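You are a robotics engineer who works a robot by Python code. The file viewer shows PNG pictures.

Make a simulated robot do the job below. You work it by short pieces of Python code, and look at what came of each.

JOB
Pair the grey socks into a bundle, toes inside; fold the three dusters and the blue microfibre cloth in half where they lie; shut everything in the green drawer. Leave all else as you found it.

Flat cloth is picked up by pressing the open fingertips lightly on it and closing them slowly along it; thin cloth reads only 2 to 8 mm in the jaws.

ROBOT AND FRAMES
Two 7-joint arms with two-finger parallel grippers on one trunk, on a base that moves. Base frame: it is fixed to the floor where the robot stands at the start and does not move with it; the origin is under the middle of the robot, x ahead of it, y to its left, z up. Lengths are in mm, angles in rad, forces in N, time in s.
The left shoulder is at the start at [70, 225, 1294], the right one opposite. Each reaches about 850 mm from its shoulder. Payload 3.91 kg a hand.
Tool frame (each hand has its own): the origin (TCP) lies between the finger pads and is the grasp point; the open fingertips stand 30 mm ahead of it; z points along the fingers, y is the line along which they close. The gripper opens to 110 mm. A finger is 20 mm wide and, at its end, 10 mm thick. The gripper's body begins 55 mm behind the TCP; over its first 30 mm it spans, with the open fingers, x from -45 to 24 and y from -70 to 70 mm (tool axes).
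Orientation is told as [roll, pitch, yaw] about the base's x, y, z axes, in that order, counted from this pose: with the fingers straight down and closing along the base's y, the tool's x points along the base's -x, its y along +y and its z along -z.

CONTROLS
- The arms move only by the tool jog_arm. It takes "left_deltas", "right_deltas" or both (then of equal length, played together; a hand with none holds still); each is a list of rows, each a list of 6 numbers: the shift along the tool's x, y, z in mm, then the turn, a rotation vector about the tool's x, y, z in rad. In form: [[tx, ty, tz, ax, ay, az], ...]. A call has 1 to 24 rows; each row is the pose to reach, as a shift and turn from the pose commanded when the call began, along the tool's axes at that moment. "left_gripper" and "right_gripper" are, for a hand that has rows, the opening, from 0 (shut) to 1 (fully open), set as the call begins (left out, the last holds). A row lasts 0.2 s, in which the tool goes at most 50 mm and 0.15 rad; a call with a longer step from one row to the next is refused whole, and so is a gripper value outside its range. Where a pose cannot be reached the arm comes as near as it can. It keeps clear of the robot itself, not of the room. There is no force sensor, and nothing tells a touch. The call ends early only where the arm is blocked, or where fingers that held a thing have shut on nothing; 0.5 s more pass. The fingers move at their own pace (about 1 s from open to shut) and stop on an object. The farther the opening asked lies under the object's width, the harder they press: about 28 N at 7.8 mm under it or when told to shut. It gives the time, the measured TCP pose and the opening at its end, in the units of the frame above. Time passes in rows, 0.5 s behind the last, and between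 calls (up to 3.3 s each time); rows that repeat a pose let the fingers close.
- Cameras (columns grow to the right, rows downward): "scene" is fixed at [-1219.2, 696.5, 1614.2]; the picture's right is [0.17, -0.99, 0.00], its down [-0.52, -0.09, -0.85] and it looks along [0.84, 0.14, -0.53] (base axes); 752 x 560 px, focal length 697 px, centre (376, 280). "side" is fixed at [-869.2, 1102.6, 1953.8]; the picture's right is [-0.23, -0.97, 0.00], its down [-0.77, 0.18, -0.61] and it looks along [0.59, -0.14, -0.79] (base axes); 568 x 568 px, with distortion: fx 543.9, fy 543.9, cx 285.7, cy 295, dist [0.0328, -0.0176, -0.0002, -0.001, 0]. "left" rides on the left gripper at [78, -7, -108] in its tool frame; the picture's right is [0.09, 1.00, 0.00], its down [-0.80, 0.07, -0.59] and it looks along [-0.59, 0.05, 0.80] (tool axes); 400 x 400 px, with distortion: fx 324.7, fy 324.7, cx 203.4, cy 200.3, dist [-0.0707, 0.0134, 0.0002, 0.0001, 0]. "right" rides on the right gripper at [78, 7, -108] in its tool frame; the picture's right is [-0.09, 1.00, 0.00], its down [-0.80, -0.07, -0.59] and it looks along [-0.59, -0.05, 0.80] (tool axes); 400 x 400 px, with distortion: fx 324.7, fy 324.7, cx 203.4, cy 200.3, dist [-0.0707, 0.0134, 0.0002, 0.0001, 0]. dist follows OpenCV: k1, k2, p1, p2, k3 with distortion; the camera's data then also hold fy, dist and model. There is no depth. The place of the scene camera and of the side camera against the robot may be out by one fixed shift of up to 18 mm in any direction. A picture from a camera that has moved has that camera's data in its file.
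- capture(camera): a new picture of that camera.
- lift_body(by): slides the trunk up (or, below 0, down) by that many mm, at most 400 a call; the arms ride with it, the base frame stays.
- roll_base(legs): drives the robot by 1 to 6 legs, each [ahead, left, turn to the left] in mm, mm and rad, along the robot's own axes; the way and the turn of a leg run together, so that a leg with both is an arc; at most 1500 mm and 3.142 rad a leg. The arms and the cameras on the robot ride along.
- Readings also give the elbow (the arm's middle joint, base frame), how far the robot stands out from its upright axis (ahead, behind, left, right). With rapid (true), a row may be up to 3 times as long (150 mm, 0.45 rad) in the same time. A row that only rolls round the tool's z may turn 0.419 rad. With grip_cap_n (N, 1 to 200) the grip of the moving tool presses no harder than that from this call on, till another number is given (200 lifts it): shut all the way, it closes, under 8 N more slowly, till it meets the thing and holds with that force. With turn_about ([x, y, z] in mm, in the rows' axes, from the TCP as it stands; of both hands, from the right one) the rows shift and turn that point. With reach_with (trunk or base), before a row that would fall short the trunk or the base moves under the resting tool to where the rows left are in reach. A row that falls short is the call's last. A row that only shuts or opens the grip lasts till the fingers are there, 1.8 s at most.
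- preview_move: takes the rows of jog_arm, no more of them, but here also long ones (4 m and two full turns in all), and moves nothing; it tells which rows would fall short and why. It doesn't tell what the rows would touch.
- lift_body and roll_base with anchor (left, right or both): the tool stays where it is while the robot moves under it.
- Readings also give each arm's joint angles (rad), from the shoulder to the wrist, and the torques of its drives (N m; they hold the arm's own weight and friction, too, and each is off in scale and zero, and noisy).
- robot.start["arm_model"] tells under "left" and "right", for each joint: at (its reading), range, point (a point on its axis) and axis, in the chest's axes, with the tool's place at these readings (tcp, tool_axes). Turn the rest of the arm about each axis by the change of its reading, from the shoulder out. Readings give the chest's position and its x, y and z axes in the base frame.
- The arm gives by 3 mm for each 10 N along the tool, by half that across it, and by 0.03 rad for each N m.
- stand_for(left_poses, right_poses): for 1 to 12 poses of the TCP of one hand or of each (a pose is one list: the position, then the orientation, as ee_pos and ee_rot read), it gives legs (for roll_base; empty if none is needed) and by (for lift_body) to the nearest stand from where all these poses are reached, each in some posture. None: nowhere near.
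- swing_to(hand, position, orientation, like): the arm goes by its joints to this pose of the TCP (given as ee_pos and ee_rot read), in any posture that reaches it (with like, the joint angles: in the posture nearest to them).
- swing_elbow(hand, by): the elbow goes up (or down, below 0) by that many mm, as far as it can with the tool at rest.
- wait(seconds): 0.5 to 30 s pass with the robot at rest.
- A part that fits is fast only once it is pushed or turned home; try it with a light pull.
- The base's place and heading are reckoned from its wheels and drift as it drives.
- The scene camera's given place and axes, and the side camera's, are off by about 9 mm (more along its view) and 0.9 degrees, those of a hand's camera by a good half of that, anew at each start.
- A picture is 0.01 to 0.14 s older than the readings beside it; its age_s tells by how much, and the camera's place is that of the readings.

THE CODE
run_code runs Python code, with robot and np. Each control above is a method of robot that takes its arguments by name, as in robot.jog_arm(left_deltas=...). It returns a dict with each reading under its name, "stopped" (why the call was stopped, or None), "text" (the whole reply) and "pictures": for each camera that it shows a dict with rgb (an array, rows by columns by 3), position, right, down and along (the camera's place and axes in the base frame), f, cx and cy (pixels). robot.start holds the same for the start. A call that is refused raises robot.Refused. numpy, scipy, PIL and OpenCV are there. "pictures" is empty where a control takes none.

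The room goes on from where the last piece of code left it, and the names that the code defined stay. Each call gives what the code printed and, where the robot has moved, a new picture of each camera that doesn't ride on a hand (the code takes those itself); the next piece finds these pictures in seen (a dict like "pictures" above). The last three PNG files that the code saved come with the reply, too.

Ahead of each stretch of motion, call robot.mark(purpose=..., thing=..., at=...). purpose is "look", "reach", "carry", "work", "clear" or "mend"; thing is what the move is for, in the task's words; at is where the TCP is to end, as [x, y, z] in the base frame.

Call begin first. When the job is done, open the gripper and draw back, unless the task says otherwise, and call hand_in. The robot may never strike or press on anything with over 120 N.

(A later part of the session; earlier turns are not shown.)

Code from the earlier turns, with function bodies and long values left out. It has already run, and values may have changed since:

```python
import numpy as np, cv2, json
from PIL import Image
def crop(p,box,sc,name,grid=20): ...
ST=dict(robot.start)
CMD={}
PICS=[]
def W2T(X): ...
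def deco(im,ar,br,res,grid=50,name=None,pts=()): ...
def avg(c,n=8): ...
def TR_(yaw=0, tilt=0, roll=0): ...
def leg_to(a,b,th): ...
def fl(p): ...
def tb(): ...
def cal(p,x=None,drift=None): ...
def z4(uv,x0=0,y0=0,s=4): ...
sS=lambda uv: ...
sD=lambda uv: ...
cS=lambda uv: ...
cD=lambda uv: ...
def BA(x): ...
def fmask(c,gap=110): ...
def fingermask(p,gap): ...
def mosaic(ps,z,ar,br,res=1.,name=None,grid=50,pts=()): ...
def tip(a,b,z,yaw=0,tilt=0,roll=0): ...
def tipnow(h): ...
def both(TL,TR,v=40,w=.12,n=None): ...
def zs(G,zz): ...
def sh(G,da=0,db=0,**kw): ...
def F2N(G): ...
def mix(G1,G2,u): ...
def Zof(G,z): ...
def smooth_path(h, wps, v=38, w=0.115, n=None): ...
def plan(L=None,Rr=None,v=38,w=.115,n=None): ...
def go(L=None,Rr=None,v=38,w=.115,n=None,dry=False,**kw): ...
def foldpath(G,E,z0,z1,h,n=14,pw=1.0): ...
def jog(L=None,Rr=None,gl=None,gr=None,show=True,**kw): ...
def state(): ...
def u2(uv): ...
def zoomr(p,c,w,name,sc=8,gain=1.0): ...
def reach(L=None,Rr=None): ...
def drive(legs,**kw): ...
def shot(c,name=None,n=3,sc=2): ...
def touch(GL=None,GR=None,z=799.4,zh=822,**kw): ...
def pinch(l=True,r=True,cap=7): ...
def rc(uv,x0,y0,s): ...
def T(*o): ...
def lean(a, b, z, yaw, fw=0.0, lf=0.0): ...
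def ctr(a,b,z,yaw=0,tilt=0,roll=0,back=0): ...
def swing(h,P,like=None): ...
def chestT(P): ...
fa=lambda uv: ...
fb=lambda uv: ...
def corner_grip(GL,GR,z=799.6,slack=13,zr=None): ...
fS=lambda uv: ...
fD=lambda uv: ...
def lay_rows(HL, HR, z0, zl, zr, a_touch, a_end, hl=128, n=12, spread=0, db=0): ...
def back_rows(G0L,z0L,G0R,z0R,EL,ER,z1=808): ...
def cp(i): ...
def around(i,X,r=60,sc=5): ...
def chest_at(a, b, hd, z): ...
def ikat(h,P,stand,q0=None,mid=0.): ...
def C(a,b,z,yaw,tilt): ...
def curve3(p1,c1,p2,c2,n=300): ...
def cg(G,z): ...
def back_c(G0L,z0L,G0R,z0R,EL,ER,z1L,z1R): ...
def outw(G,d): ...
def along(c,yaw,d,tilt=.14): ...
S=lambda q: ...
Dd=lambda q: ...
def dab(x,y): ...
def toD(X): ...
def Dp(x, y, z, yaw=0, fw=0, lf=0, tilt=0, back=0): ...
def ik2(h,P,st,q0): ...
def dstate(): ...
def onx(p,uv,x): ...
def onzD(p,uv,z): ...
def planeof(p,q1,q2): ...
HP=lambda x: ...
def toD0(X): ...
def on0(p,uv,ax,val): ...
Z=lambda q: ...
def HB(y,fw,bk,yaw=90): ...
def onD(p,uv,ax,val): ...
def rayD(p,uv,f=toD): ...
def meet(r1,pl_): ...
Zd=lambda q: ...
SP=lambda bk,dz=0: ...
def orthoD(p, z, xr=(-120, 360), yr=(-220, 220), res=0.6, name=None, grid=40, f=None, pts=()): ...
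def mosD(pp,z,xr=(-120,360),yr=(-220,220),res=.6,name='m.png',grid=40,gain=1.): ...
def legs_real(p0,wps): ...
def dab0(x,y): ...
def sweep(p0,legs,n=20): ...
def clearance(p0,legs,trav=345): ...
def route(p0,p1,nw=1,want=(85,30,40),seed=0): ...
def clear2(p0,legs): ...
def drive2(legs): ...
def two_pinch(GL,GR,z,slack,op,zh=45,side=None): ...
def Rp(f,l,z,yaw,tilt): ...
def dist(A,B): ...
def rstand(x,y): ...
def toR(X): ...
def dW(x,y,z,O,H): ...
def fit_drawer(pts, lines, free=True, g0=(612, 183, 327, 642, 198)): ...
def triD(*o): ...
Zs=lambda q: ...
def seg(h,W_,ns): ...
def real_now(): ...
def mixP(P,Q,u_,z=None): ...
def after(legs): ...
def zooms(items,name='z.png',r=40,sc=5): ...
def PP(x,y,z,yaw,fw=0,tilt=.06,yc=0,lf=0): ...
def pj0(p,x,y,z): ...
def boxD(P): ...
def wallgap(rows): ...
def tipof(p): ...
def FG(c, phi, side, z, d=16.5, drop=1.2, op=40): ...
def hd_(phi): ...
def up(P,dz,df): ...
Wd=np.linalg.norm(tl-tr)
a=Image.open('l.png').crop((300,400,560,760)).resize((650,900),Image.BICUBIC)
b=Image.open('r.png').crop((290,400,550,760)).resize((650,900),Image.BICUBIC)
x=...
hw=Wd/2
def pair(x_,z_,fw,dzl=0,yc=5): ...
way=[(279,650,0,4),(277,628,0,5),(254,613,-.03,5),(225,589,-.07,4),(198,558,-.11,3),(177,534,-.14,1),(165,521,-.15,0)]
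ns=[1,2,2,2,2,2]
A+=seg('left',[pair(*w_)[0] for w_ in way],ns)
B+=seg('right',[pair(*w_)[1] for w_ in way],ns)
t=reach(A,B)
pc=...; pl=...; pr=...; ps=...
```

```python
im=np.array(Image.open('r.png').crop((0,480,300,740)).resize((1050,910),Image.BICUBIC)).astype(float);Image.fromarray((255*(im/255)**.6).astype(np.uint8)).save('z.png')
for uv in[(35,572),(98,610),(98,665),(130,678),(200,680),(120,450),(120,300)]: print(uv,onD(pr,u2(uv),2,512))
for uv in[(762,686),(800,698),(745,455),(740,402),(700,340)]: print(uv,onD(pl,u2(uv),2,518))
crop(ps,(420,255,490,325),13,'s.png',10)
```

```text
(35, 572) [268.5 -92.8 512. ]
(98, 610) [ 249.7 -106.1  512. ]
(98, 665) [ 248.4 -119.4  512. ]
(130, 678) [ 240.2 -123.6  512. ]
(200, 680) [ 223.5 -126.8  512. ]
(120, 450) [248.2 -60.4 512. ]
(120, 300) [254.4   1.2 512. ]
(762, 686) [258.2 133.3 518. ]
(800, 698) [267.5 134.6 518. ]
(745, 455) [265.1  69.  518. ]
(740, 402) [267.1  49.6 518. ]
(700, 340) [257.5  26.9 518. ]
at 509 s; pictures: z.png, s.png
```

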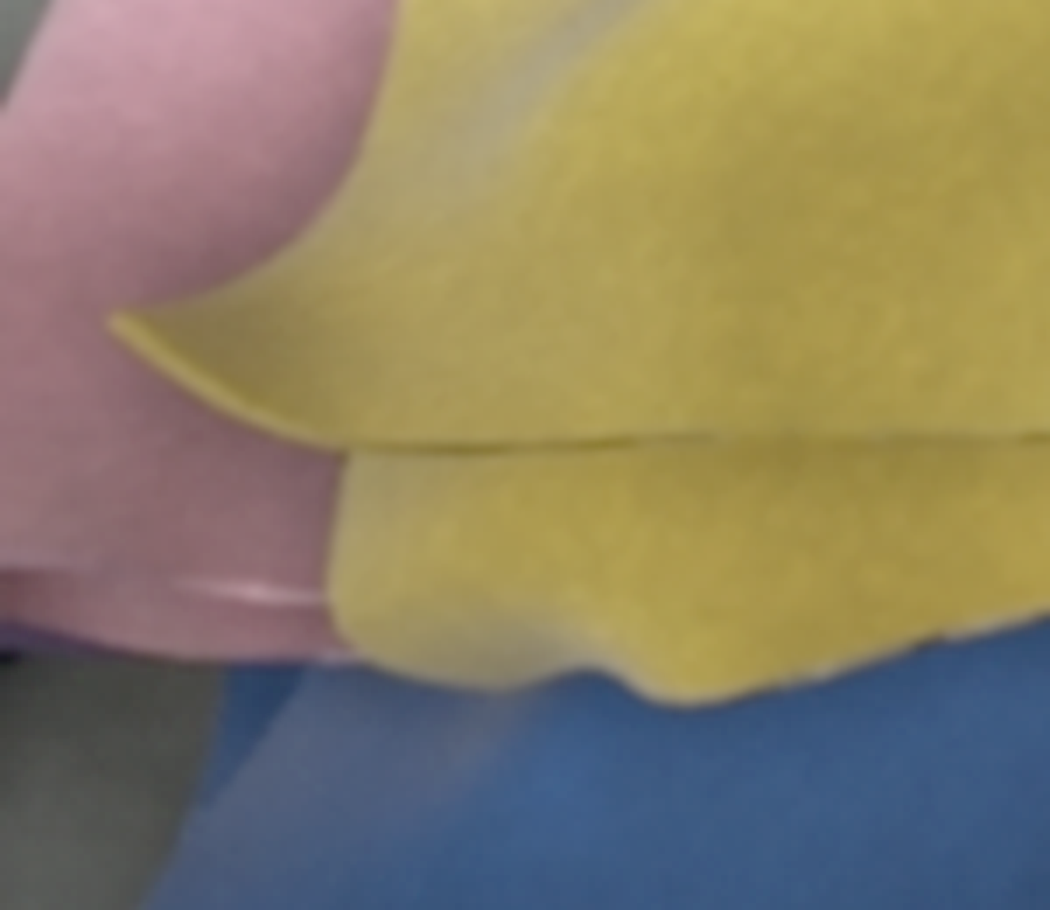

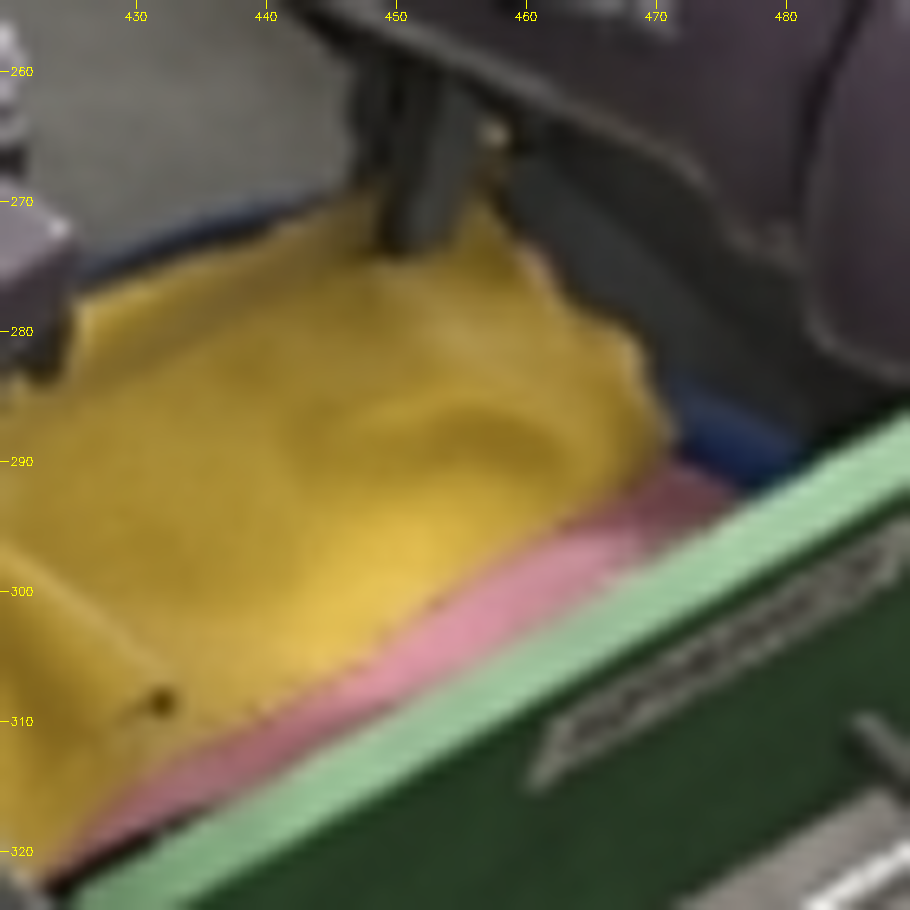

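```python
WL=[(165,5+hw,521,-87,-.15,0,0),(154,5+hw+1,519,-88,-.13,0,0)]
WR=[(165,5-hw,521,86,-.15,0,0),(143,5-hw+1.5,521,85,-.11,0,0)]
A=seg('left',WL,[3]);B=seg('right',WR,[3])
print(min(boxD(P)[:,0].min() for P in A+B));t=reach(A,B);print(t)
if 'every' in t:
    jog(A,B);dstate();ps=shot('side');crop(ps,(380,240,500,340),8,'s.png',10)
    pl=shot('left','l.png');pr=shot('right','r.png')
```

```text
54.969459553632824
every row is in reach
t 510.3 stopped None base [339.2  97.6] -1.867 chestz 1099.3
  left tip [ 312.4 -375.5  518.8] low 517.9 gap 3.0 q [1.29, 0.19, -2.21, 1.09, -0.9, 0.15, 1.04] err [-1.5 -1.3 -0.2] 0.004
  right tip [ 121.2 -328.1  520.9] low 520.1 gap 3.0 q [1.29, 0.14, -2.21, 1.05, -0.9, 0.15, 1.11] err [ 0.1 -0.4 -0.1] 0.005
 D base [613.2  -6.5] -0.004 left [152.4 104.2 518.8] elbow [ 261.  263. 1005.] right [142.7 -92.6 520.9] elbow [ 261. -254. 1004.] 
pic 385 side
pic 386 left
pic 387 right
at 510 s; pictures: scene, side, s.png, l.png, r.png
```

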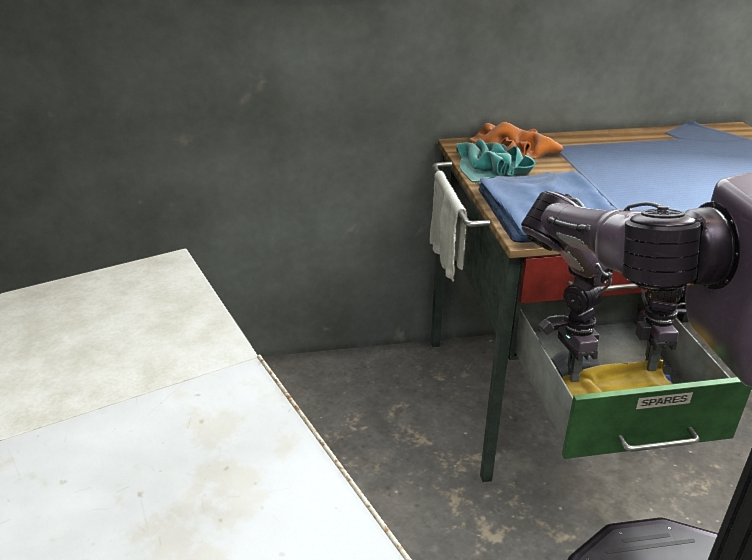

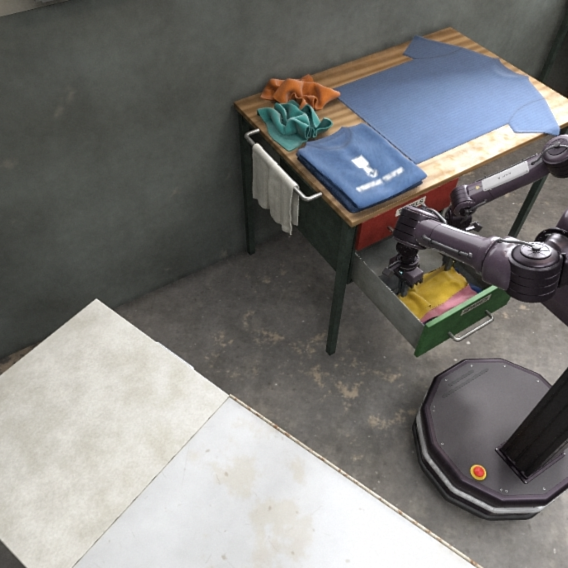

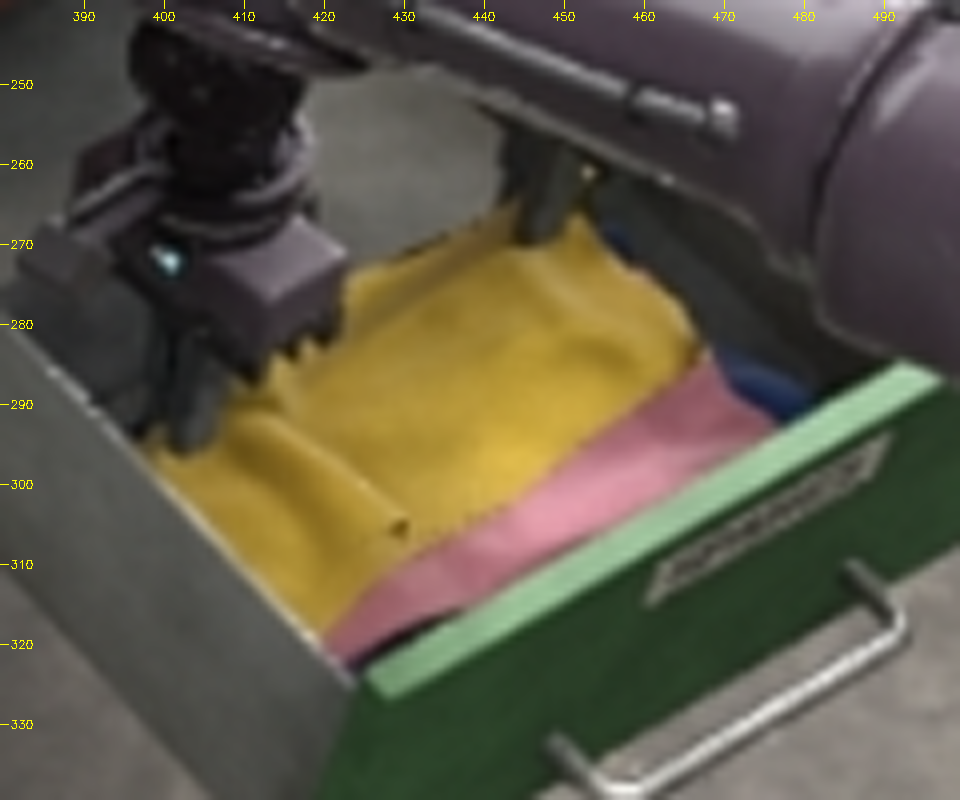

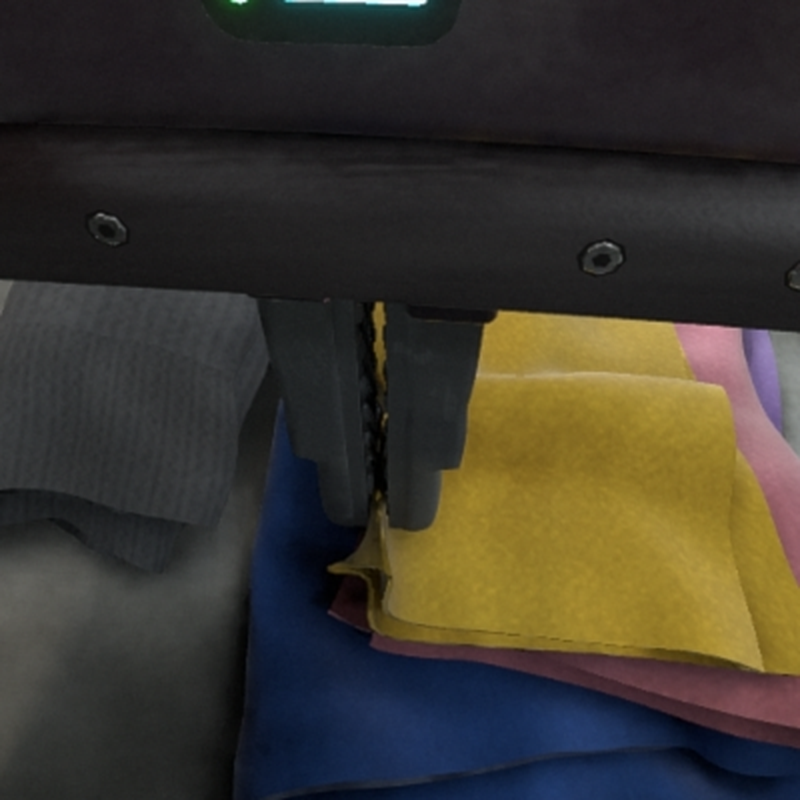

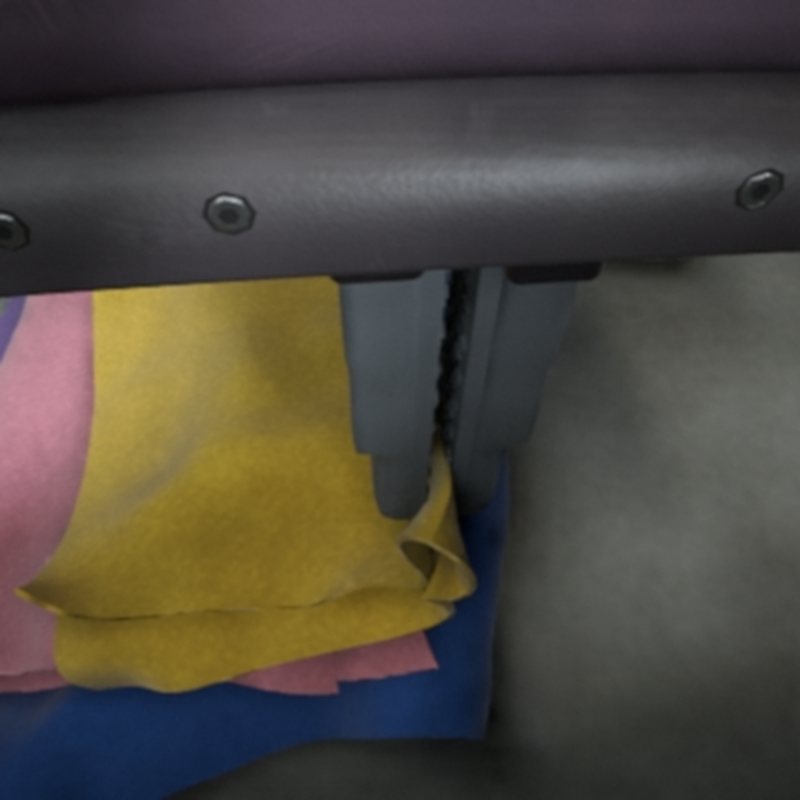

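```python
wl=[(154,519,-.13),(153,518,-.13),(151,518,-.12),(147,519,-.1),(144,523,-.08),(145,540,-.05),(155,580,0),(172,622,.03),(188,660,.03),(200,690,0)]
wr=[(143,521,-.11),(142,518,-.11),(139,516,-.1),(132,516,-.07),(126,520,-.03),(127,538,0),(142,580,.04),(166,622,.05),(186,660,.03),(200,690,0)]
A=seg('left',[(x_,5+hw+1,z_,-88,f_,0,0) for x_,z_,f_ in wl],[1]*9);B=seg('right',[(x_,5-hw+1.5,z_,85,f_,0,0) for x_,z_,f_ in wr],[1]*9)
print(wallgap(A),wallgap(B),min(boxD(P)[:,0].min() for P in A+B));t=reach(A,B);print(t)
robot.mark(purpose='clear',thing='folded yellow duster',at=[float(v) for v in B[-1][0]])
if 'every' in t and min(*wallgap(A),*wallgap(B))>7:
    jog(A,B,gl=22/110,gr=22/110,grip_cap_n=200);dstate();pl=shot('left','l.png');pr=shot('right','r.png')
    mosD([pl,pr],515,xr=(20,340),yr=(-200,200),res=.45,gain=1.3,grid=20)
```

```text
[36. 82.] [36. 85.] 48.32811273357367
every row is in reach
t 512.7 stopped None base [339.2  97.7] -1.867 chestz 1101.7
  left tip [ 325.8 -331.   689.9] low 689.8 gap 22.0 q [1.62, 0.51, -2.02, 1.86, -1.14, -0.09, 1.35] err [-1.5 -0.5 -0.1] 0.006
  right tip [ 137.5 -273.9  690.1] low 690.0 gap 22.0 q [1.61, 0.46, -2.01, 1.83, -1.15, -0.08, 1.43] err [ 0.1 -0.7  0.1] 0.004
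 D base [613.3  -6.5] -0.004 left [198.9 104.2 689.9] elbow [ 273.  353. 1106.] right [199.3 -92.5 690.1] elbow [ 268. -345. 1105.] 
pic 388 left
pic 389 right
at 513 s; pictures: scene, side, l.png, r.png, m.png
```

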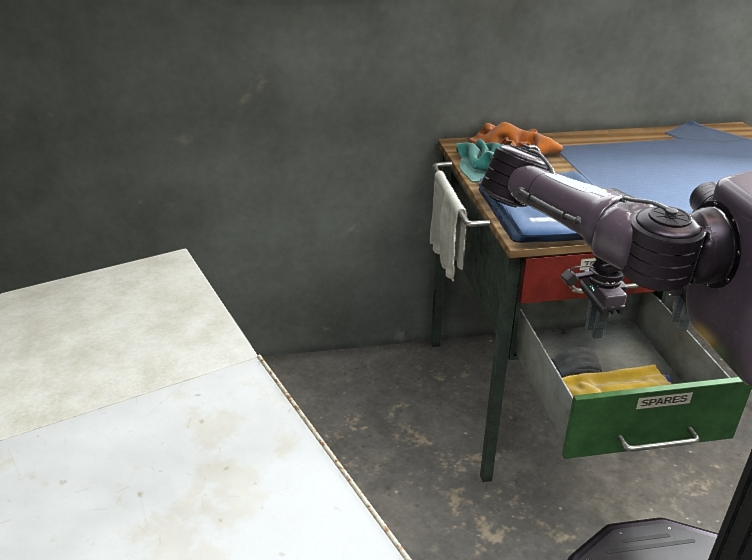

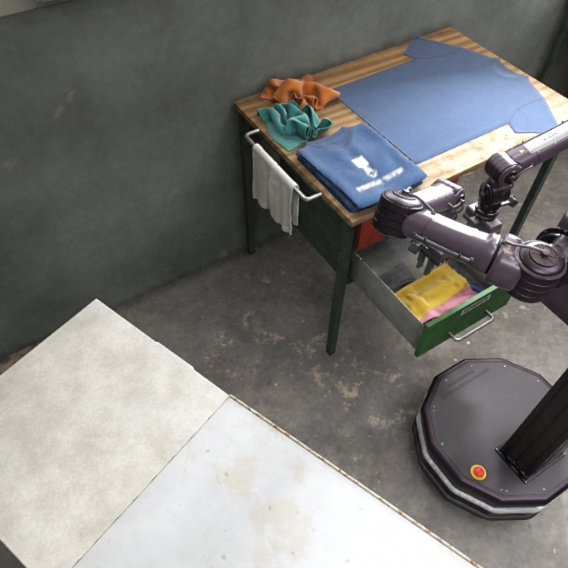

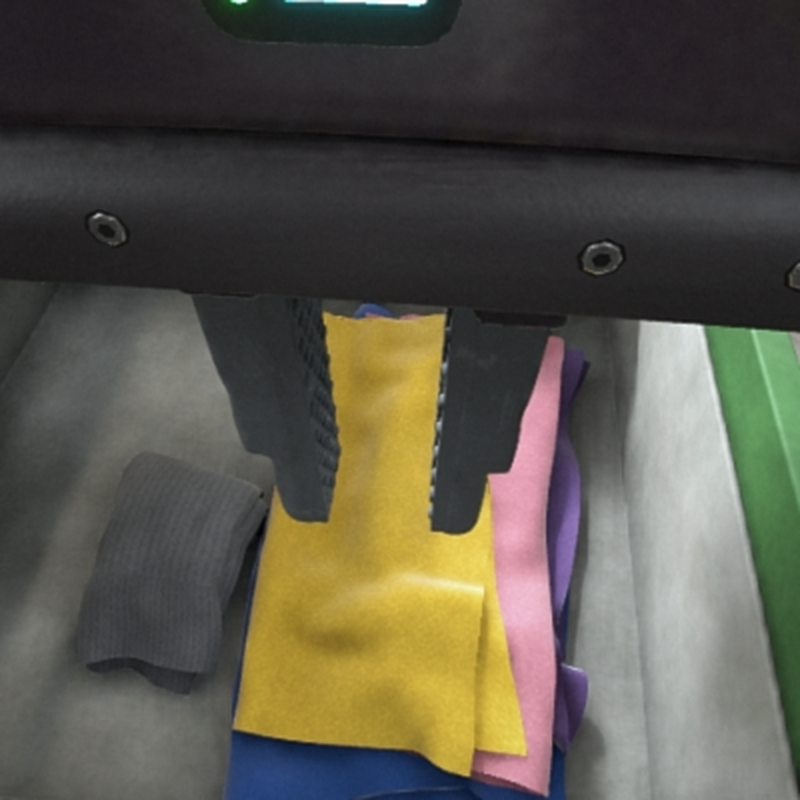

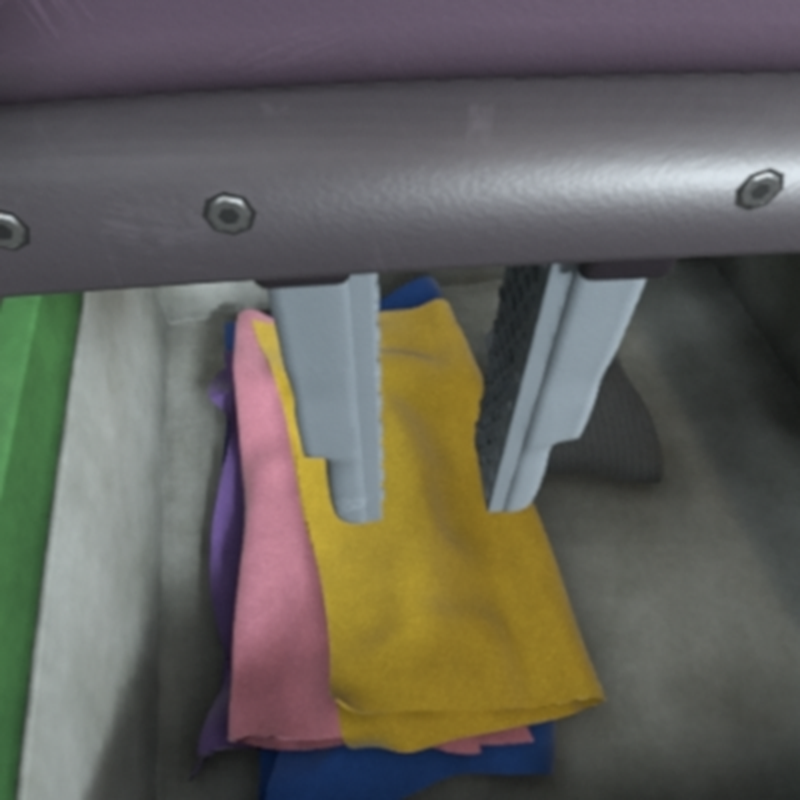

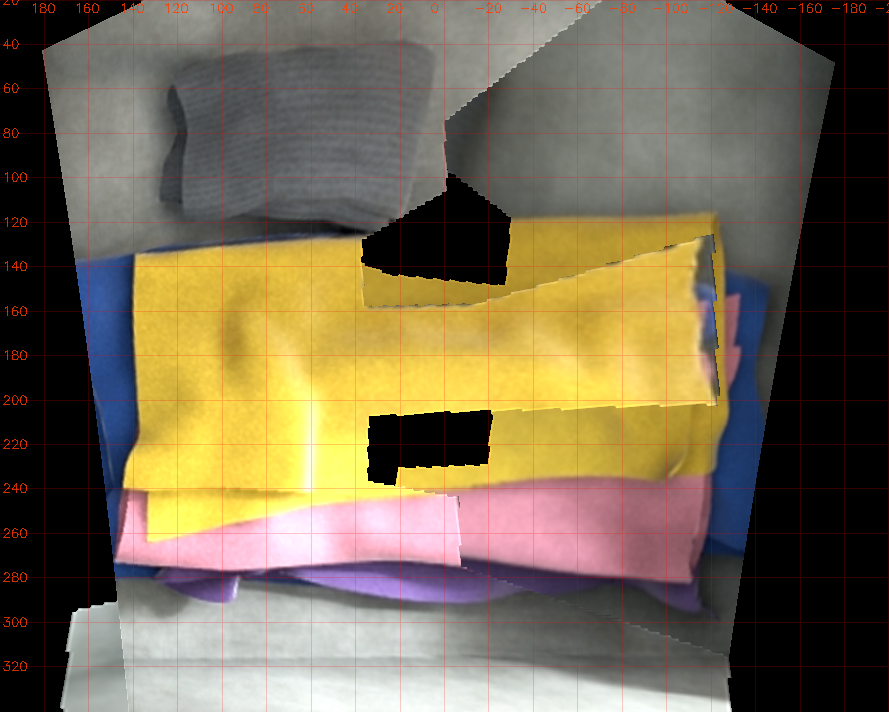

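```python
def PU(gap,z,fw,y=-25,yaw=0): return Dp(gap+10*np.cos(fw),y,z,yaw,fw)   # gap: x of the fingertips' front edge
Rw=[Dp(285,-78,688,55,.03),Dp(362,-52,668,22,.06),Dp(374,-32,628,4,.08),PU(354,606,.1)]
Lw=[Dp(255,160,735,-72,.02),Dp(290,225,790,-55,.03),Dp(300,260,820,-45,.03)]
A,B=plan(Lw,Rw,v=30,w=.135)
print(len(B),[toD(b[0]+30*b[1][:,2]).round().tolist() for b in B])
us=np.array([.025,.07,.125,.185,.25,.315,.38,.445,.51,.575,.64,.705,.765,.82,.87,.912,.945,.97,.985])
PUSH=[PU(354*(1-u_),606-18*u_,.1+.82*u_) for u_ in us]
print(reach(A+[A[-1]],B+[PUSH[3]]))
print(reach([A[-1]]*12,[B[3],B[7],B[-1]]+PUSH[2::2]))
def hand_pts(P):
    pts=[(x_,y_,z_) for x_ in np.linspace(-45,24,6) for y_ in np.linspace(-70,70,5) for z_ in np.linspace(-55,-110,5)]+[(x_,y_,z_) for x_ in(65,92) for y_ in(-22,22) for z_ in(-97,-125)]+[(52*np.cos(t_),52*np.sin(t_),z_) for t_ in np.linspace(0,6.28,12) for z_ in(-130,-170,-210,-250)]
    return np.array([toD(P[0]+P[1]@np.array(p,float)) for p in pts])
for P in PUSH[-4:]+[PU(0,588,.92)]:
    Q=hand_pts(P);print(np.hypot(Q[:,0]-32.5,Q[:,2]-690).min().round(),np.hypot(Q[:,0]-32.5,Q[:,2]-517).min().round(),np.hypot(Q[:,0]-18,Q[:,2]-790).min().round(),Q[:,0].min().round())
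```

```text
15 [[212.0, -91.0, 690.0], [225.0, -88.0, 689.0], [240.0, -86.0, 689.0], [258.0, -83.0, 689.0], [276.0, -80.0, 688.0], [293.0, -75.0, 686.0], [309.0, -70.0, 682.0], [326.0, -64.0, 677.0], [342.0, -59.0, 673.0], [357.0, -54.0, 669.0], [365.0, -47.0, 658.0], [369.0, -40.0, 645.0], [373.0, -34.0, 633.0], [370.0, -29.0, 619.0], [364.0, -25.0, 606.0]]
right hand would fall short: row 11, 12, 13, 14, 15, 16 (row 11: joint 5, 7 at its end (1 is at the shoulder); short by 5.0 mm and 0.035 rad; another posture of the arm reaches the last pose; with reach_with the robot looks for a place from which the rows are in reach)
right hand would fall short: row 3 (row 3: joint 5, 7 at its end (1 is at the shoulder); short by 27.0 mm and 0.209 rad; another posture of the arm reaches the last pose; with reach_with the robot looks for a place from which the rows are in reach)
41.0 140.0 118.0 72.0
32.0 131.0 114.0 62.0
26.0 125.0 112.0 55.0
23.0 121.0 109.0 51.0
20.0 117.0 107.0 46.0
at 513 s; pictures: scene, side
```

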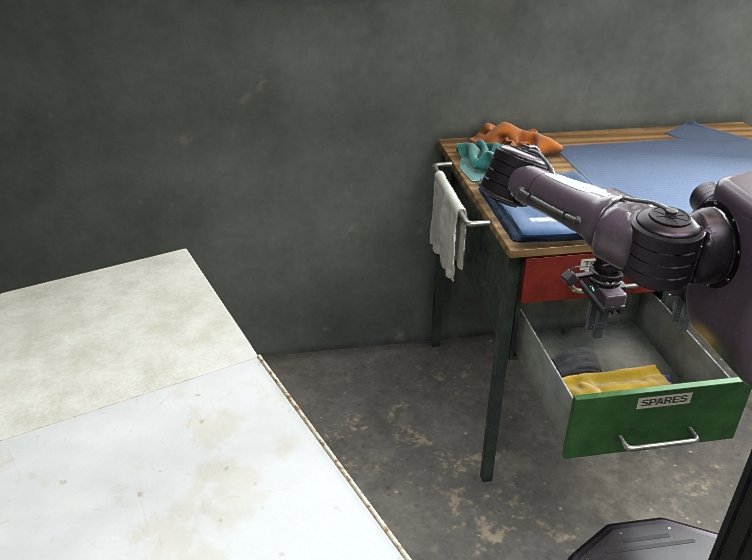

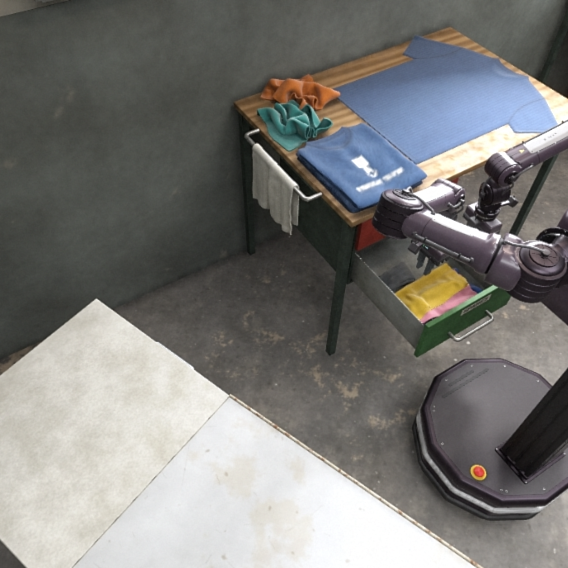

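```python
def PU(gap,z,fw,y=-35,yaw=85): return Dp(gap+10.5*np.cos(fw),y,z,yaw,fw)
Rw=[Dp(285,-78,690,85,0),Dp(360,-58,672,85,0),Dp(378,-42,634,85,.04),PU(356,610,.1)]
A,B=plan(Lw,Rw,v=28,w=.135)
print(len(B),[toD(b[0]+30*b[1][:,2]).round().tolist() for b in B])
PUSH=[PU(356*(1-u_),610-38*u_,.1+1.0*u_) for u_ in us]
print(reach(A+[A[-1]]*3,B+PUSH[:3]))
print(reach([A[-1]]*12,[B[3],B[7],B[-1]]+PUSH[2::2]))
for P in PUSH[-4:]+[PU(0,572,1.1)]:
    Q=hand_pts(P);print(np.hypot(Q[:,0]-32.5,Q[:,2]-690).min().round(),np.hypot(Q[:,0]-32.5,Q[:,2]-517).min().round(),np.hypot(Q[:,0]-18,Q[:,2]-790).min().round(),Q[:,0].min().round(),Q[:,2].min().round())
print([ (toD(P[0]+30*P[1][:,2]).round().tolist(),hand_pts(P)[:,2].min().round()) for P in PUSH[::3]])
```

```text
11 [[216.0, -90.0, 690.0], [236.0, -87.0, 690.0], [257.0, -83.0, 690.0], [281.0, -79.0, 690.0], [304.0, -73.0, 685.0], [329.0, -66.0, 679.0], [352.0, -60.0, 674.0], [367.0, -52.0, 658.0], [376.0, -44.0, 639.0], [373.0, -39.0, 623.0], [366.0, -35.0, 610.0]]
every row is in reach
every row is in reach
38.0 120.0 118.0 70.0 560.0
30.0 108.0 117.0 61.0 555.0
25.0 98.0 116.0 55.0 551.0
22.0 91.0 115.0 51.0 549.0
20.0 85.0 115.0 47.0 547.0
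[([358.0, -35.0, 609.0], np.float64(684.0)), ([300.0, -35.0, 603.0], np.float64(664.0)), ([230.0, -35.0, 596.0], np.float64(638.0)), ([159.0, -35.0, 588.0], np.float64(610.0)), ([90.0, -35.0, 581.0], np.float64(581.0)), ([37.0, -35.0, 575.0], np.float64(560.0)), ([10.0, -35.0, 573.0], np.float64(549.0))]
at 513 s; pictures: scene, side
```

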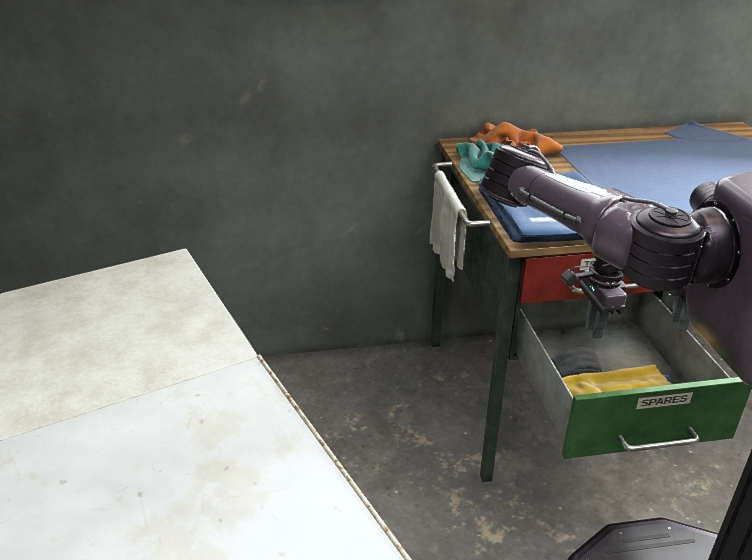

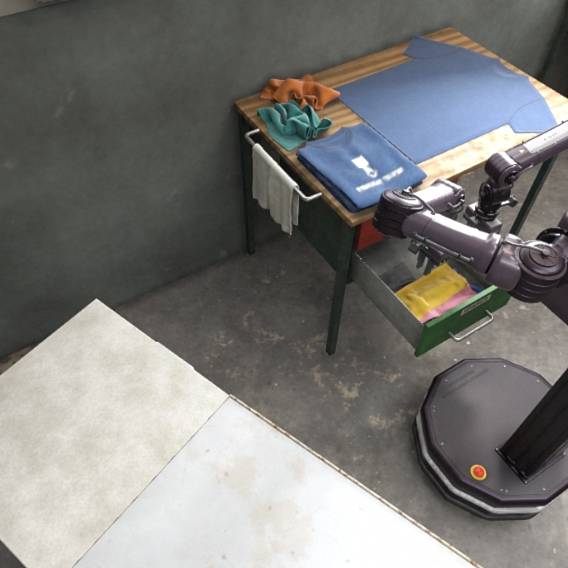

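```python
robot.mark(purpose='reach',thing='front of the green drawer',at=[float(v) for v in B[-1][0]])
jog(A,B,gl=60/110,gr=0);dstate();pr=shot('right','r.png');pc=shot('scene');crop(pc,(540,290,752,470),4,'c.png')
```

```text
t 516.0 stopped None base [339.2  97.6] -1.867 chestz 1100.6
  left tip [ 503.  -279.7  819.4] low 818.4 gap 60.0 q [2.1, 1.3, -2.07, 2.47, -1.45, 0.06, 1.93] err [-0.9 -0.5 -0.6] 0.008
  right tip [ 241.3 -131.3  610.7] low 610.1 gap 0.0 q [1.34, 0.17, -2.15, 2.03, -1.12, -0.57, 1.91] err [ 0.5 -0.8  0.6] 0.003
 D base [613.2  -6.5] -0.004 left [299.2 259.1 819.4] elbow [ 454.  506. 1142.] right [365.8 -34.2 610.7] elbow [ 256. -263. 1022.] 
pic 390 right
pic 391 scene
at 516 s; pictures: scene, side, r.png, c.png
```

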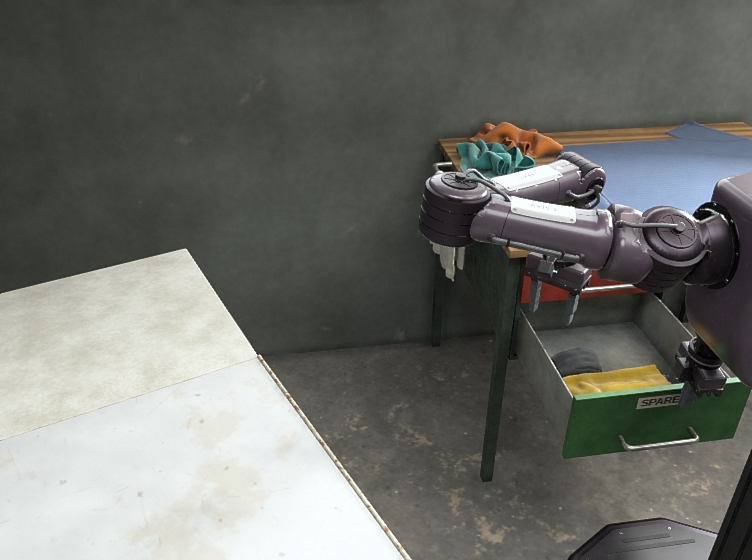

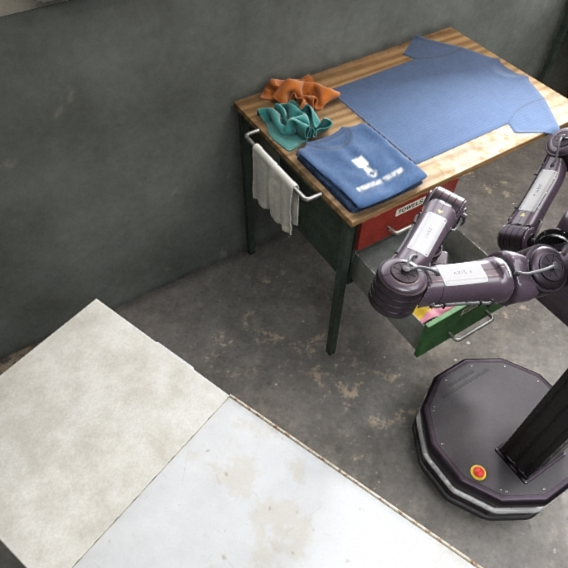

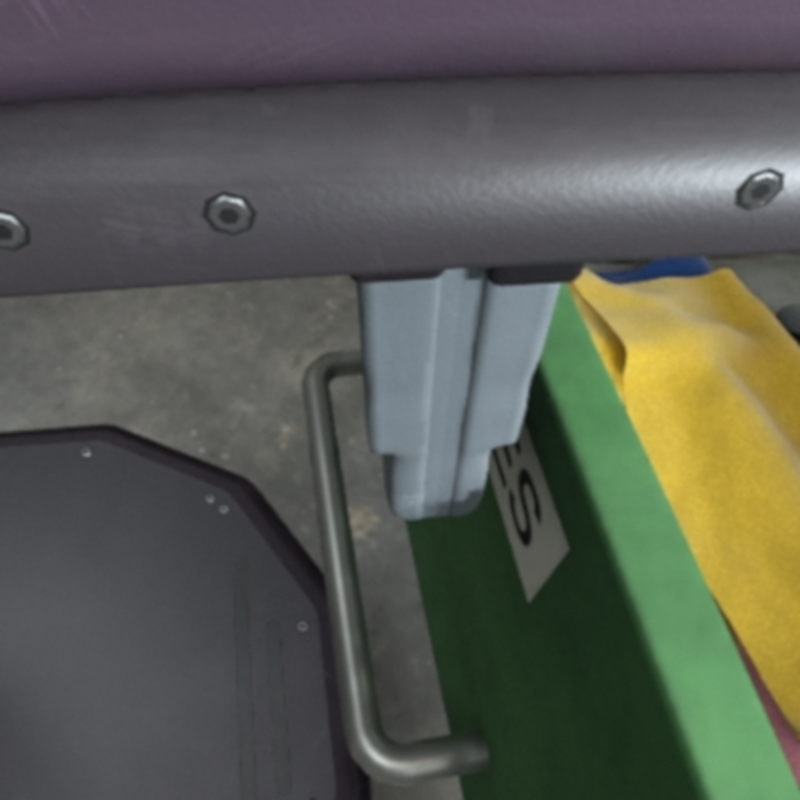

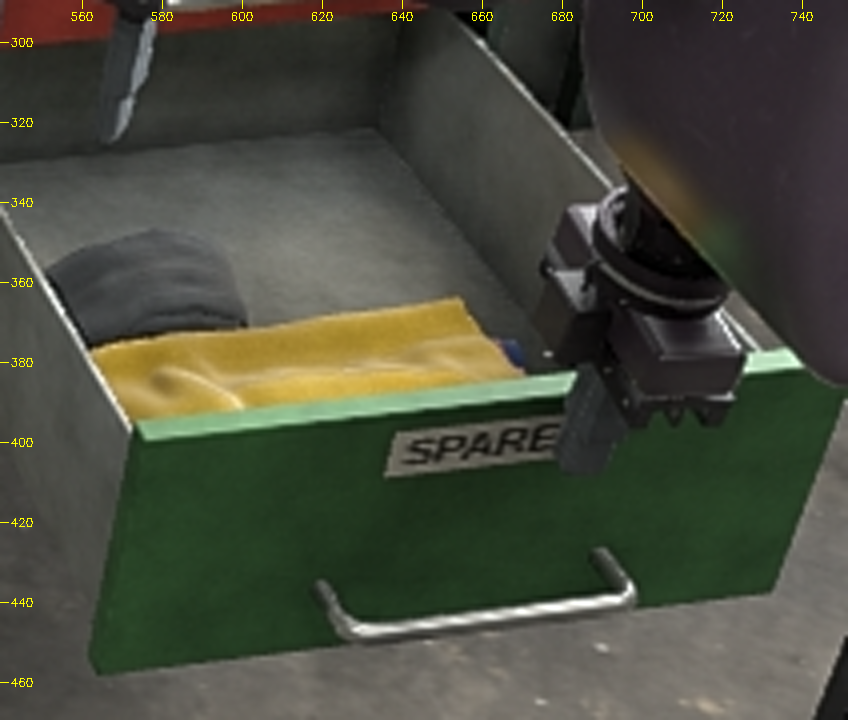

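```python
us=np.array([.025,.06,.11,.17,.235,.3,.365,.43,.495,.56,.625,.69,.75,.805,.855,.9,.935,.962,.982,.994,1.0])
PUSH=[PU(356*(1-u_),610-43*u_,.1+1.0*u_) for u_ in us]
t=reach(None,PUSH);print(t)
robot.mark(purpose='work',thing='push the green drawer shut',at=[float(v) for v in PUSH[-1][0]])
if 'every' in t:
    jog(None,PUSH);dstate();pr=shot('right','r.png');pl=shot('left','l.png');pc=shot('scene');crop(pc,(490,230,730,400),4,'c.png')
    print(toD(np.array(ST['right_ee_pos']))-toD(CMD['right'][0]))
```

```text
every row is in reach
t 520.7 stopped None base [339.2  97.7] -1.867 chestz 1100.6
  left tip [ 503.4 -278.9  819.9] low 818.9 gap 60.0 q [2.1, 1.3, -2.07, 2.47, -1.45, 0.06, 1.93] err [-0.6  0.3 -0.1] 0.007
  right tip [ 137.9 -475.5  569.3] low 564.1 gap 0.0 q [1.15, 0.04, -2.44, 1.11, 0.03, -1.05, 0.93] err [1.4 1.4 2.1] 0.008
 D base [613.3  -6.5] -0.004 left [300.  259.2 819.9] elbow [ 454.  506. 1142.] right [  6.4 -34.  569.3] elbow [ 277. -229.  963.] 
pic 392 right
pic 393 left
pic 394 scene
[1.70826524 0.99036814 2.09211636]
at 521 s; pictures: scene, side, r.png, l.png, c.png
```

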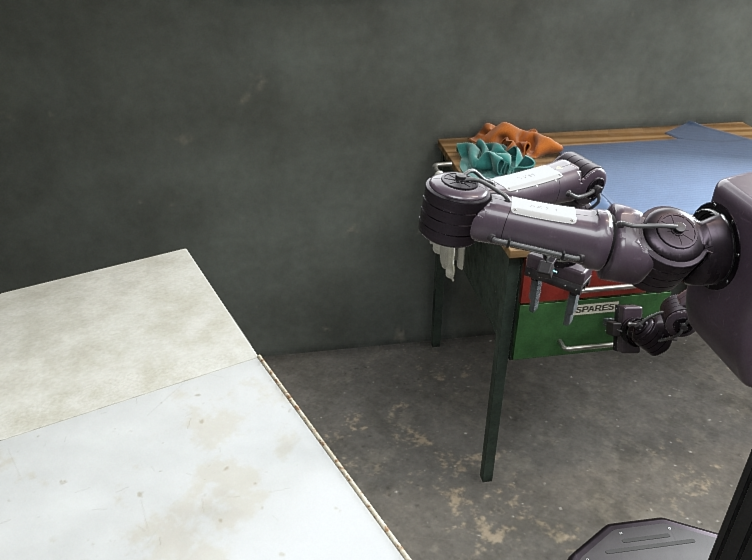

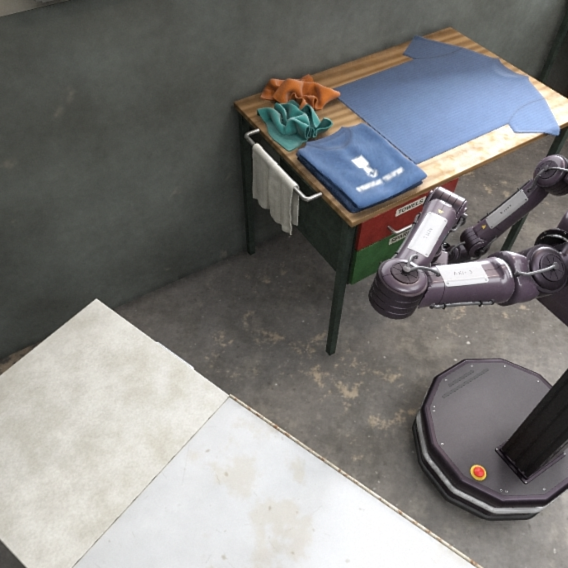

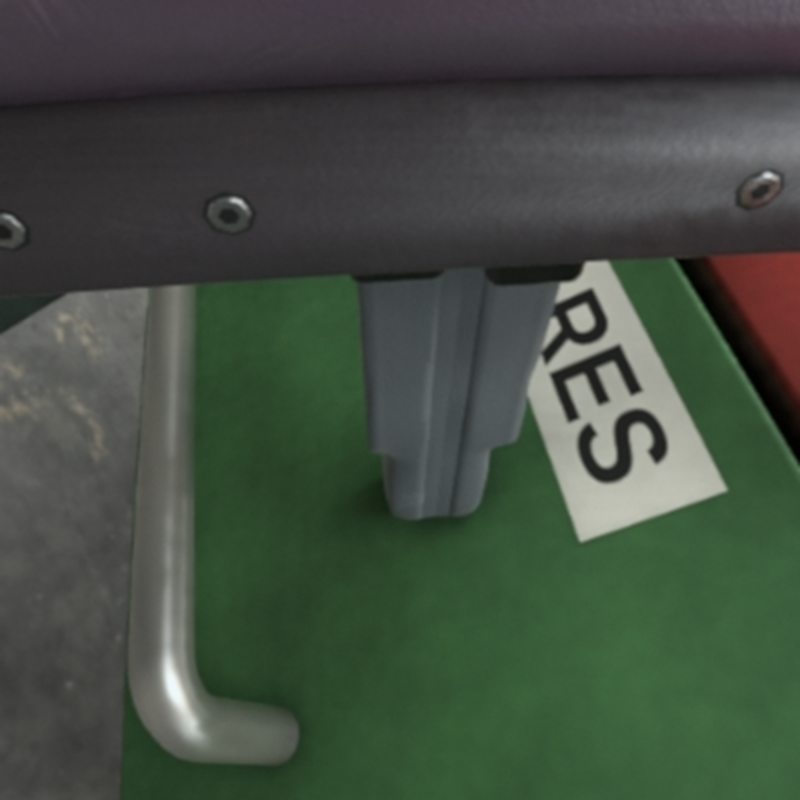

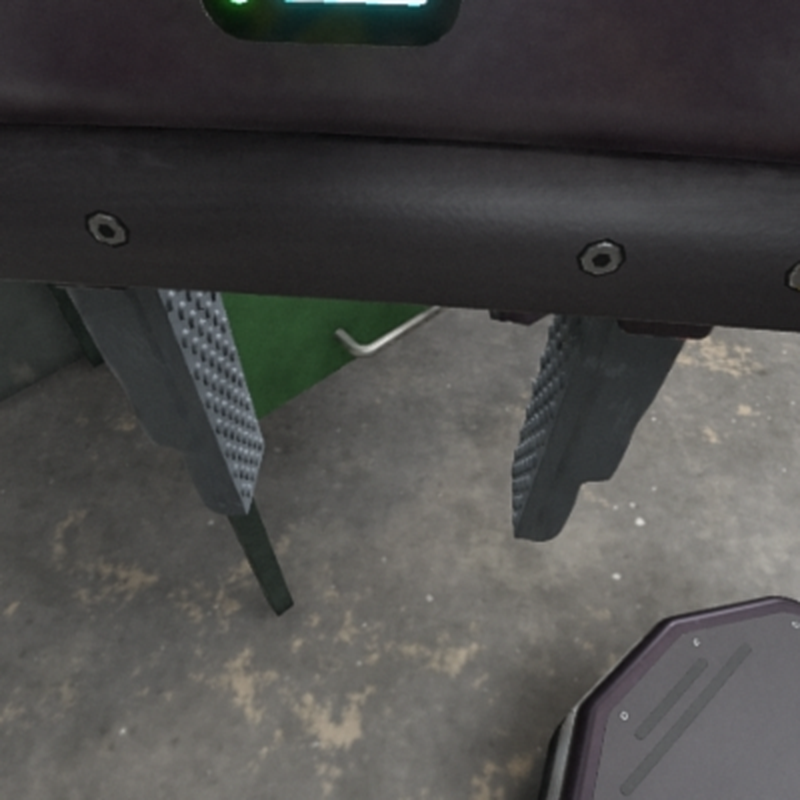

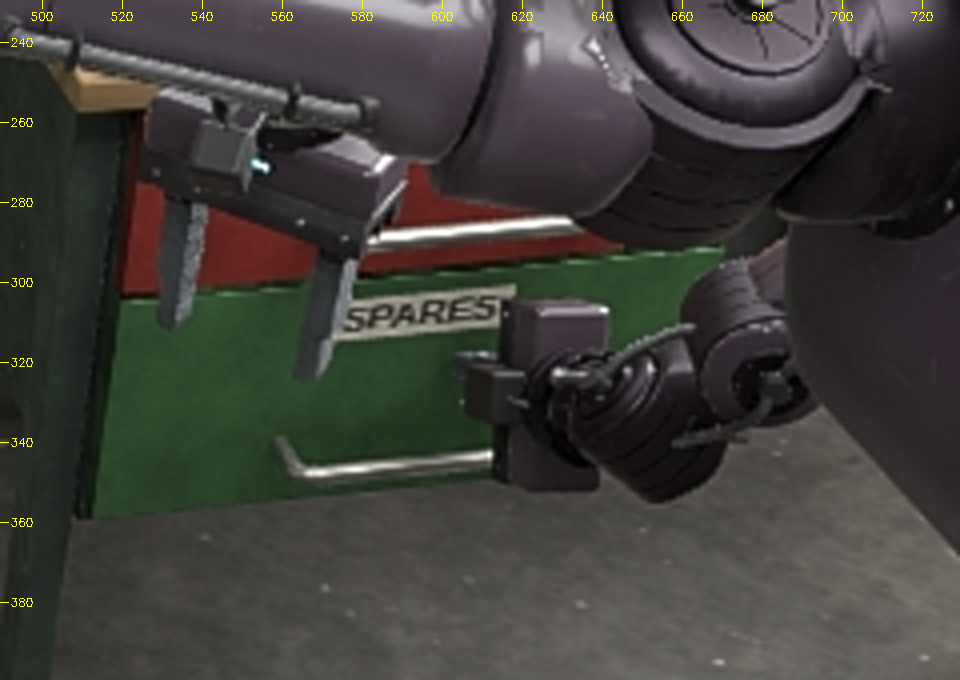

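```python
s0=robot.start['pictures']['scene']['rgb'];s1=pc['rgb']
box=(500,280,640,370)
ims=[cv2.resize(s[box[1]:box[3],box[0]:box[2]],None,fx=6,fy=6,interpolation=cv2.INTER_CUBIC) for s in(s0,s1)]
Image.fromarray(np.vstack(ims)).save('z.png')
print([i for i,p in (PICS.items() if isinstance(PICS,dict) else enumerate(PICS)) if p['cam']=='scene'][:60])
```

```text
[48, 52, 56, 60, 69, 73, 77, 83, 87, 96, 109, 113, 117, 121, 127, 131, 138, 143, 147, 151, 155, 165, 169, 173, 177, 181, 185, 195, 199, 203, 207, 211, 218, 225, 228, 232, 237, 240, 248, 252, 256, 260, 264, 268, 274, 294, 300, 303, 307, 311, 318, 327, 330, 337, 349, 354, 359, 373, 377, 382]
at 521 s; pictures: z.png
```

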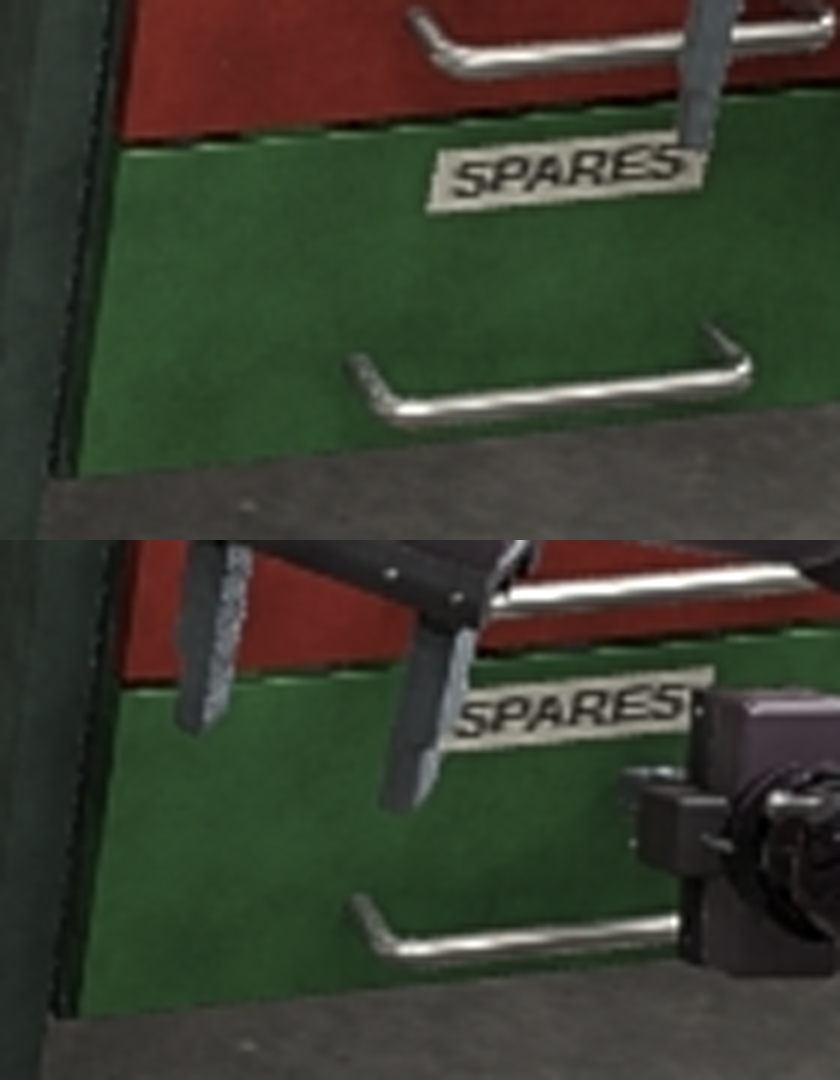

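```python
Rw=[Dp(45,-38,578,85,1.05),Dp(130,-75,625,80,.8),Dp(230,-160,720,65,.4),Dp(285,-230,800,50,.12)]
_,B=plan(None,Rw,v=38,w=.125);print(len(B),[toD(b[0]+30*b[1][:,2]).round().tolist() for b in B[:5]])
t=reach(None,B);print(t)
robot.mark(purpose='clear',thing='green drawer',at=[float(v) for v in B[-1][0]])
if 'every' in t:
    jog(None,B,gr=60/110);dstate();pc=shot('scene');ps=shot('side')
    s1=pc['rgb'];ims=[cv2.resize(s[box[1]:box[3],box[0]:box[2]],None,fx=6,fy=6,interpolation=cv2.INTER_CUBIC) for s in(s0,s1)]
    Image.fromarray(np.vstack(ims)).save('z.png')
    Image.fromarray(np.hstack([robot.start['pictures']['side']['rgb'],ps['rgb']])).resize((1704,852),Image.BICUBIC).save('s.png')
    Image.fromarray(np.hstack([s0,s1])).save('c.png')
```

```text
14 [[25.0, -37.0, 572.0], [50.0, -40.0, 581.0], [73.0, -50.0, 594.0], [98.0, -61.0, 607.0], [127.0, -74.0, 623.0]]
every row is in reach
t 523.9 stopped None base [339.2  97.6] -1.867 chestz 1099.6
  left tip [ 502.5 -278.6  820.1] low 819.1 gap 60.0 q [2.1, 1.3, -2.07, 2.47, -1.46, 0.07, 1.93] err [-1.5  0.6  0.1] 0.006
  right tip [  30.4 -152.2  800.6] low 796.5 gap 60.0 q [1.72, 1.19, -1.75, 2.48, -1.46, -0.12, 1.97] err [-0.1  0.1  0.6] 0.004
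 D base [613.2  -6.5] -0.004 left [300.  258.3 820.1] elbow [ 455.  506. 1141.] right [ 284.9 -230.2  800.6] elbow [ 416. -499. 1115.] 
pic 395 scene
pic 396 side
at 524 s; pictures: scene, side, z.png, s.png, c.png
```

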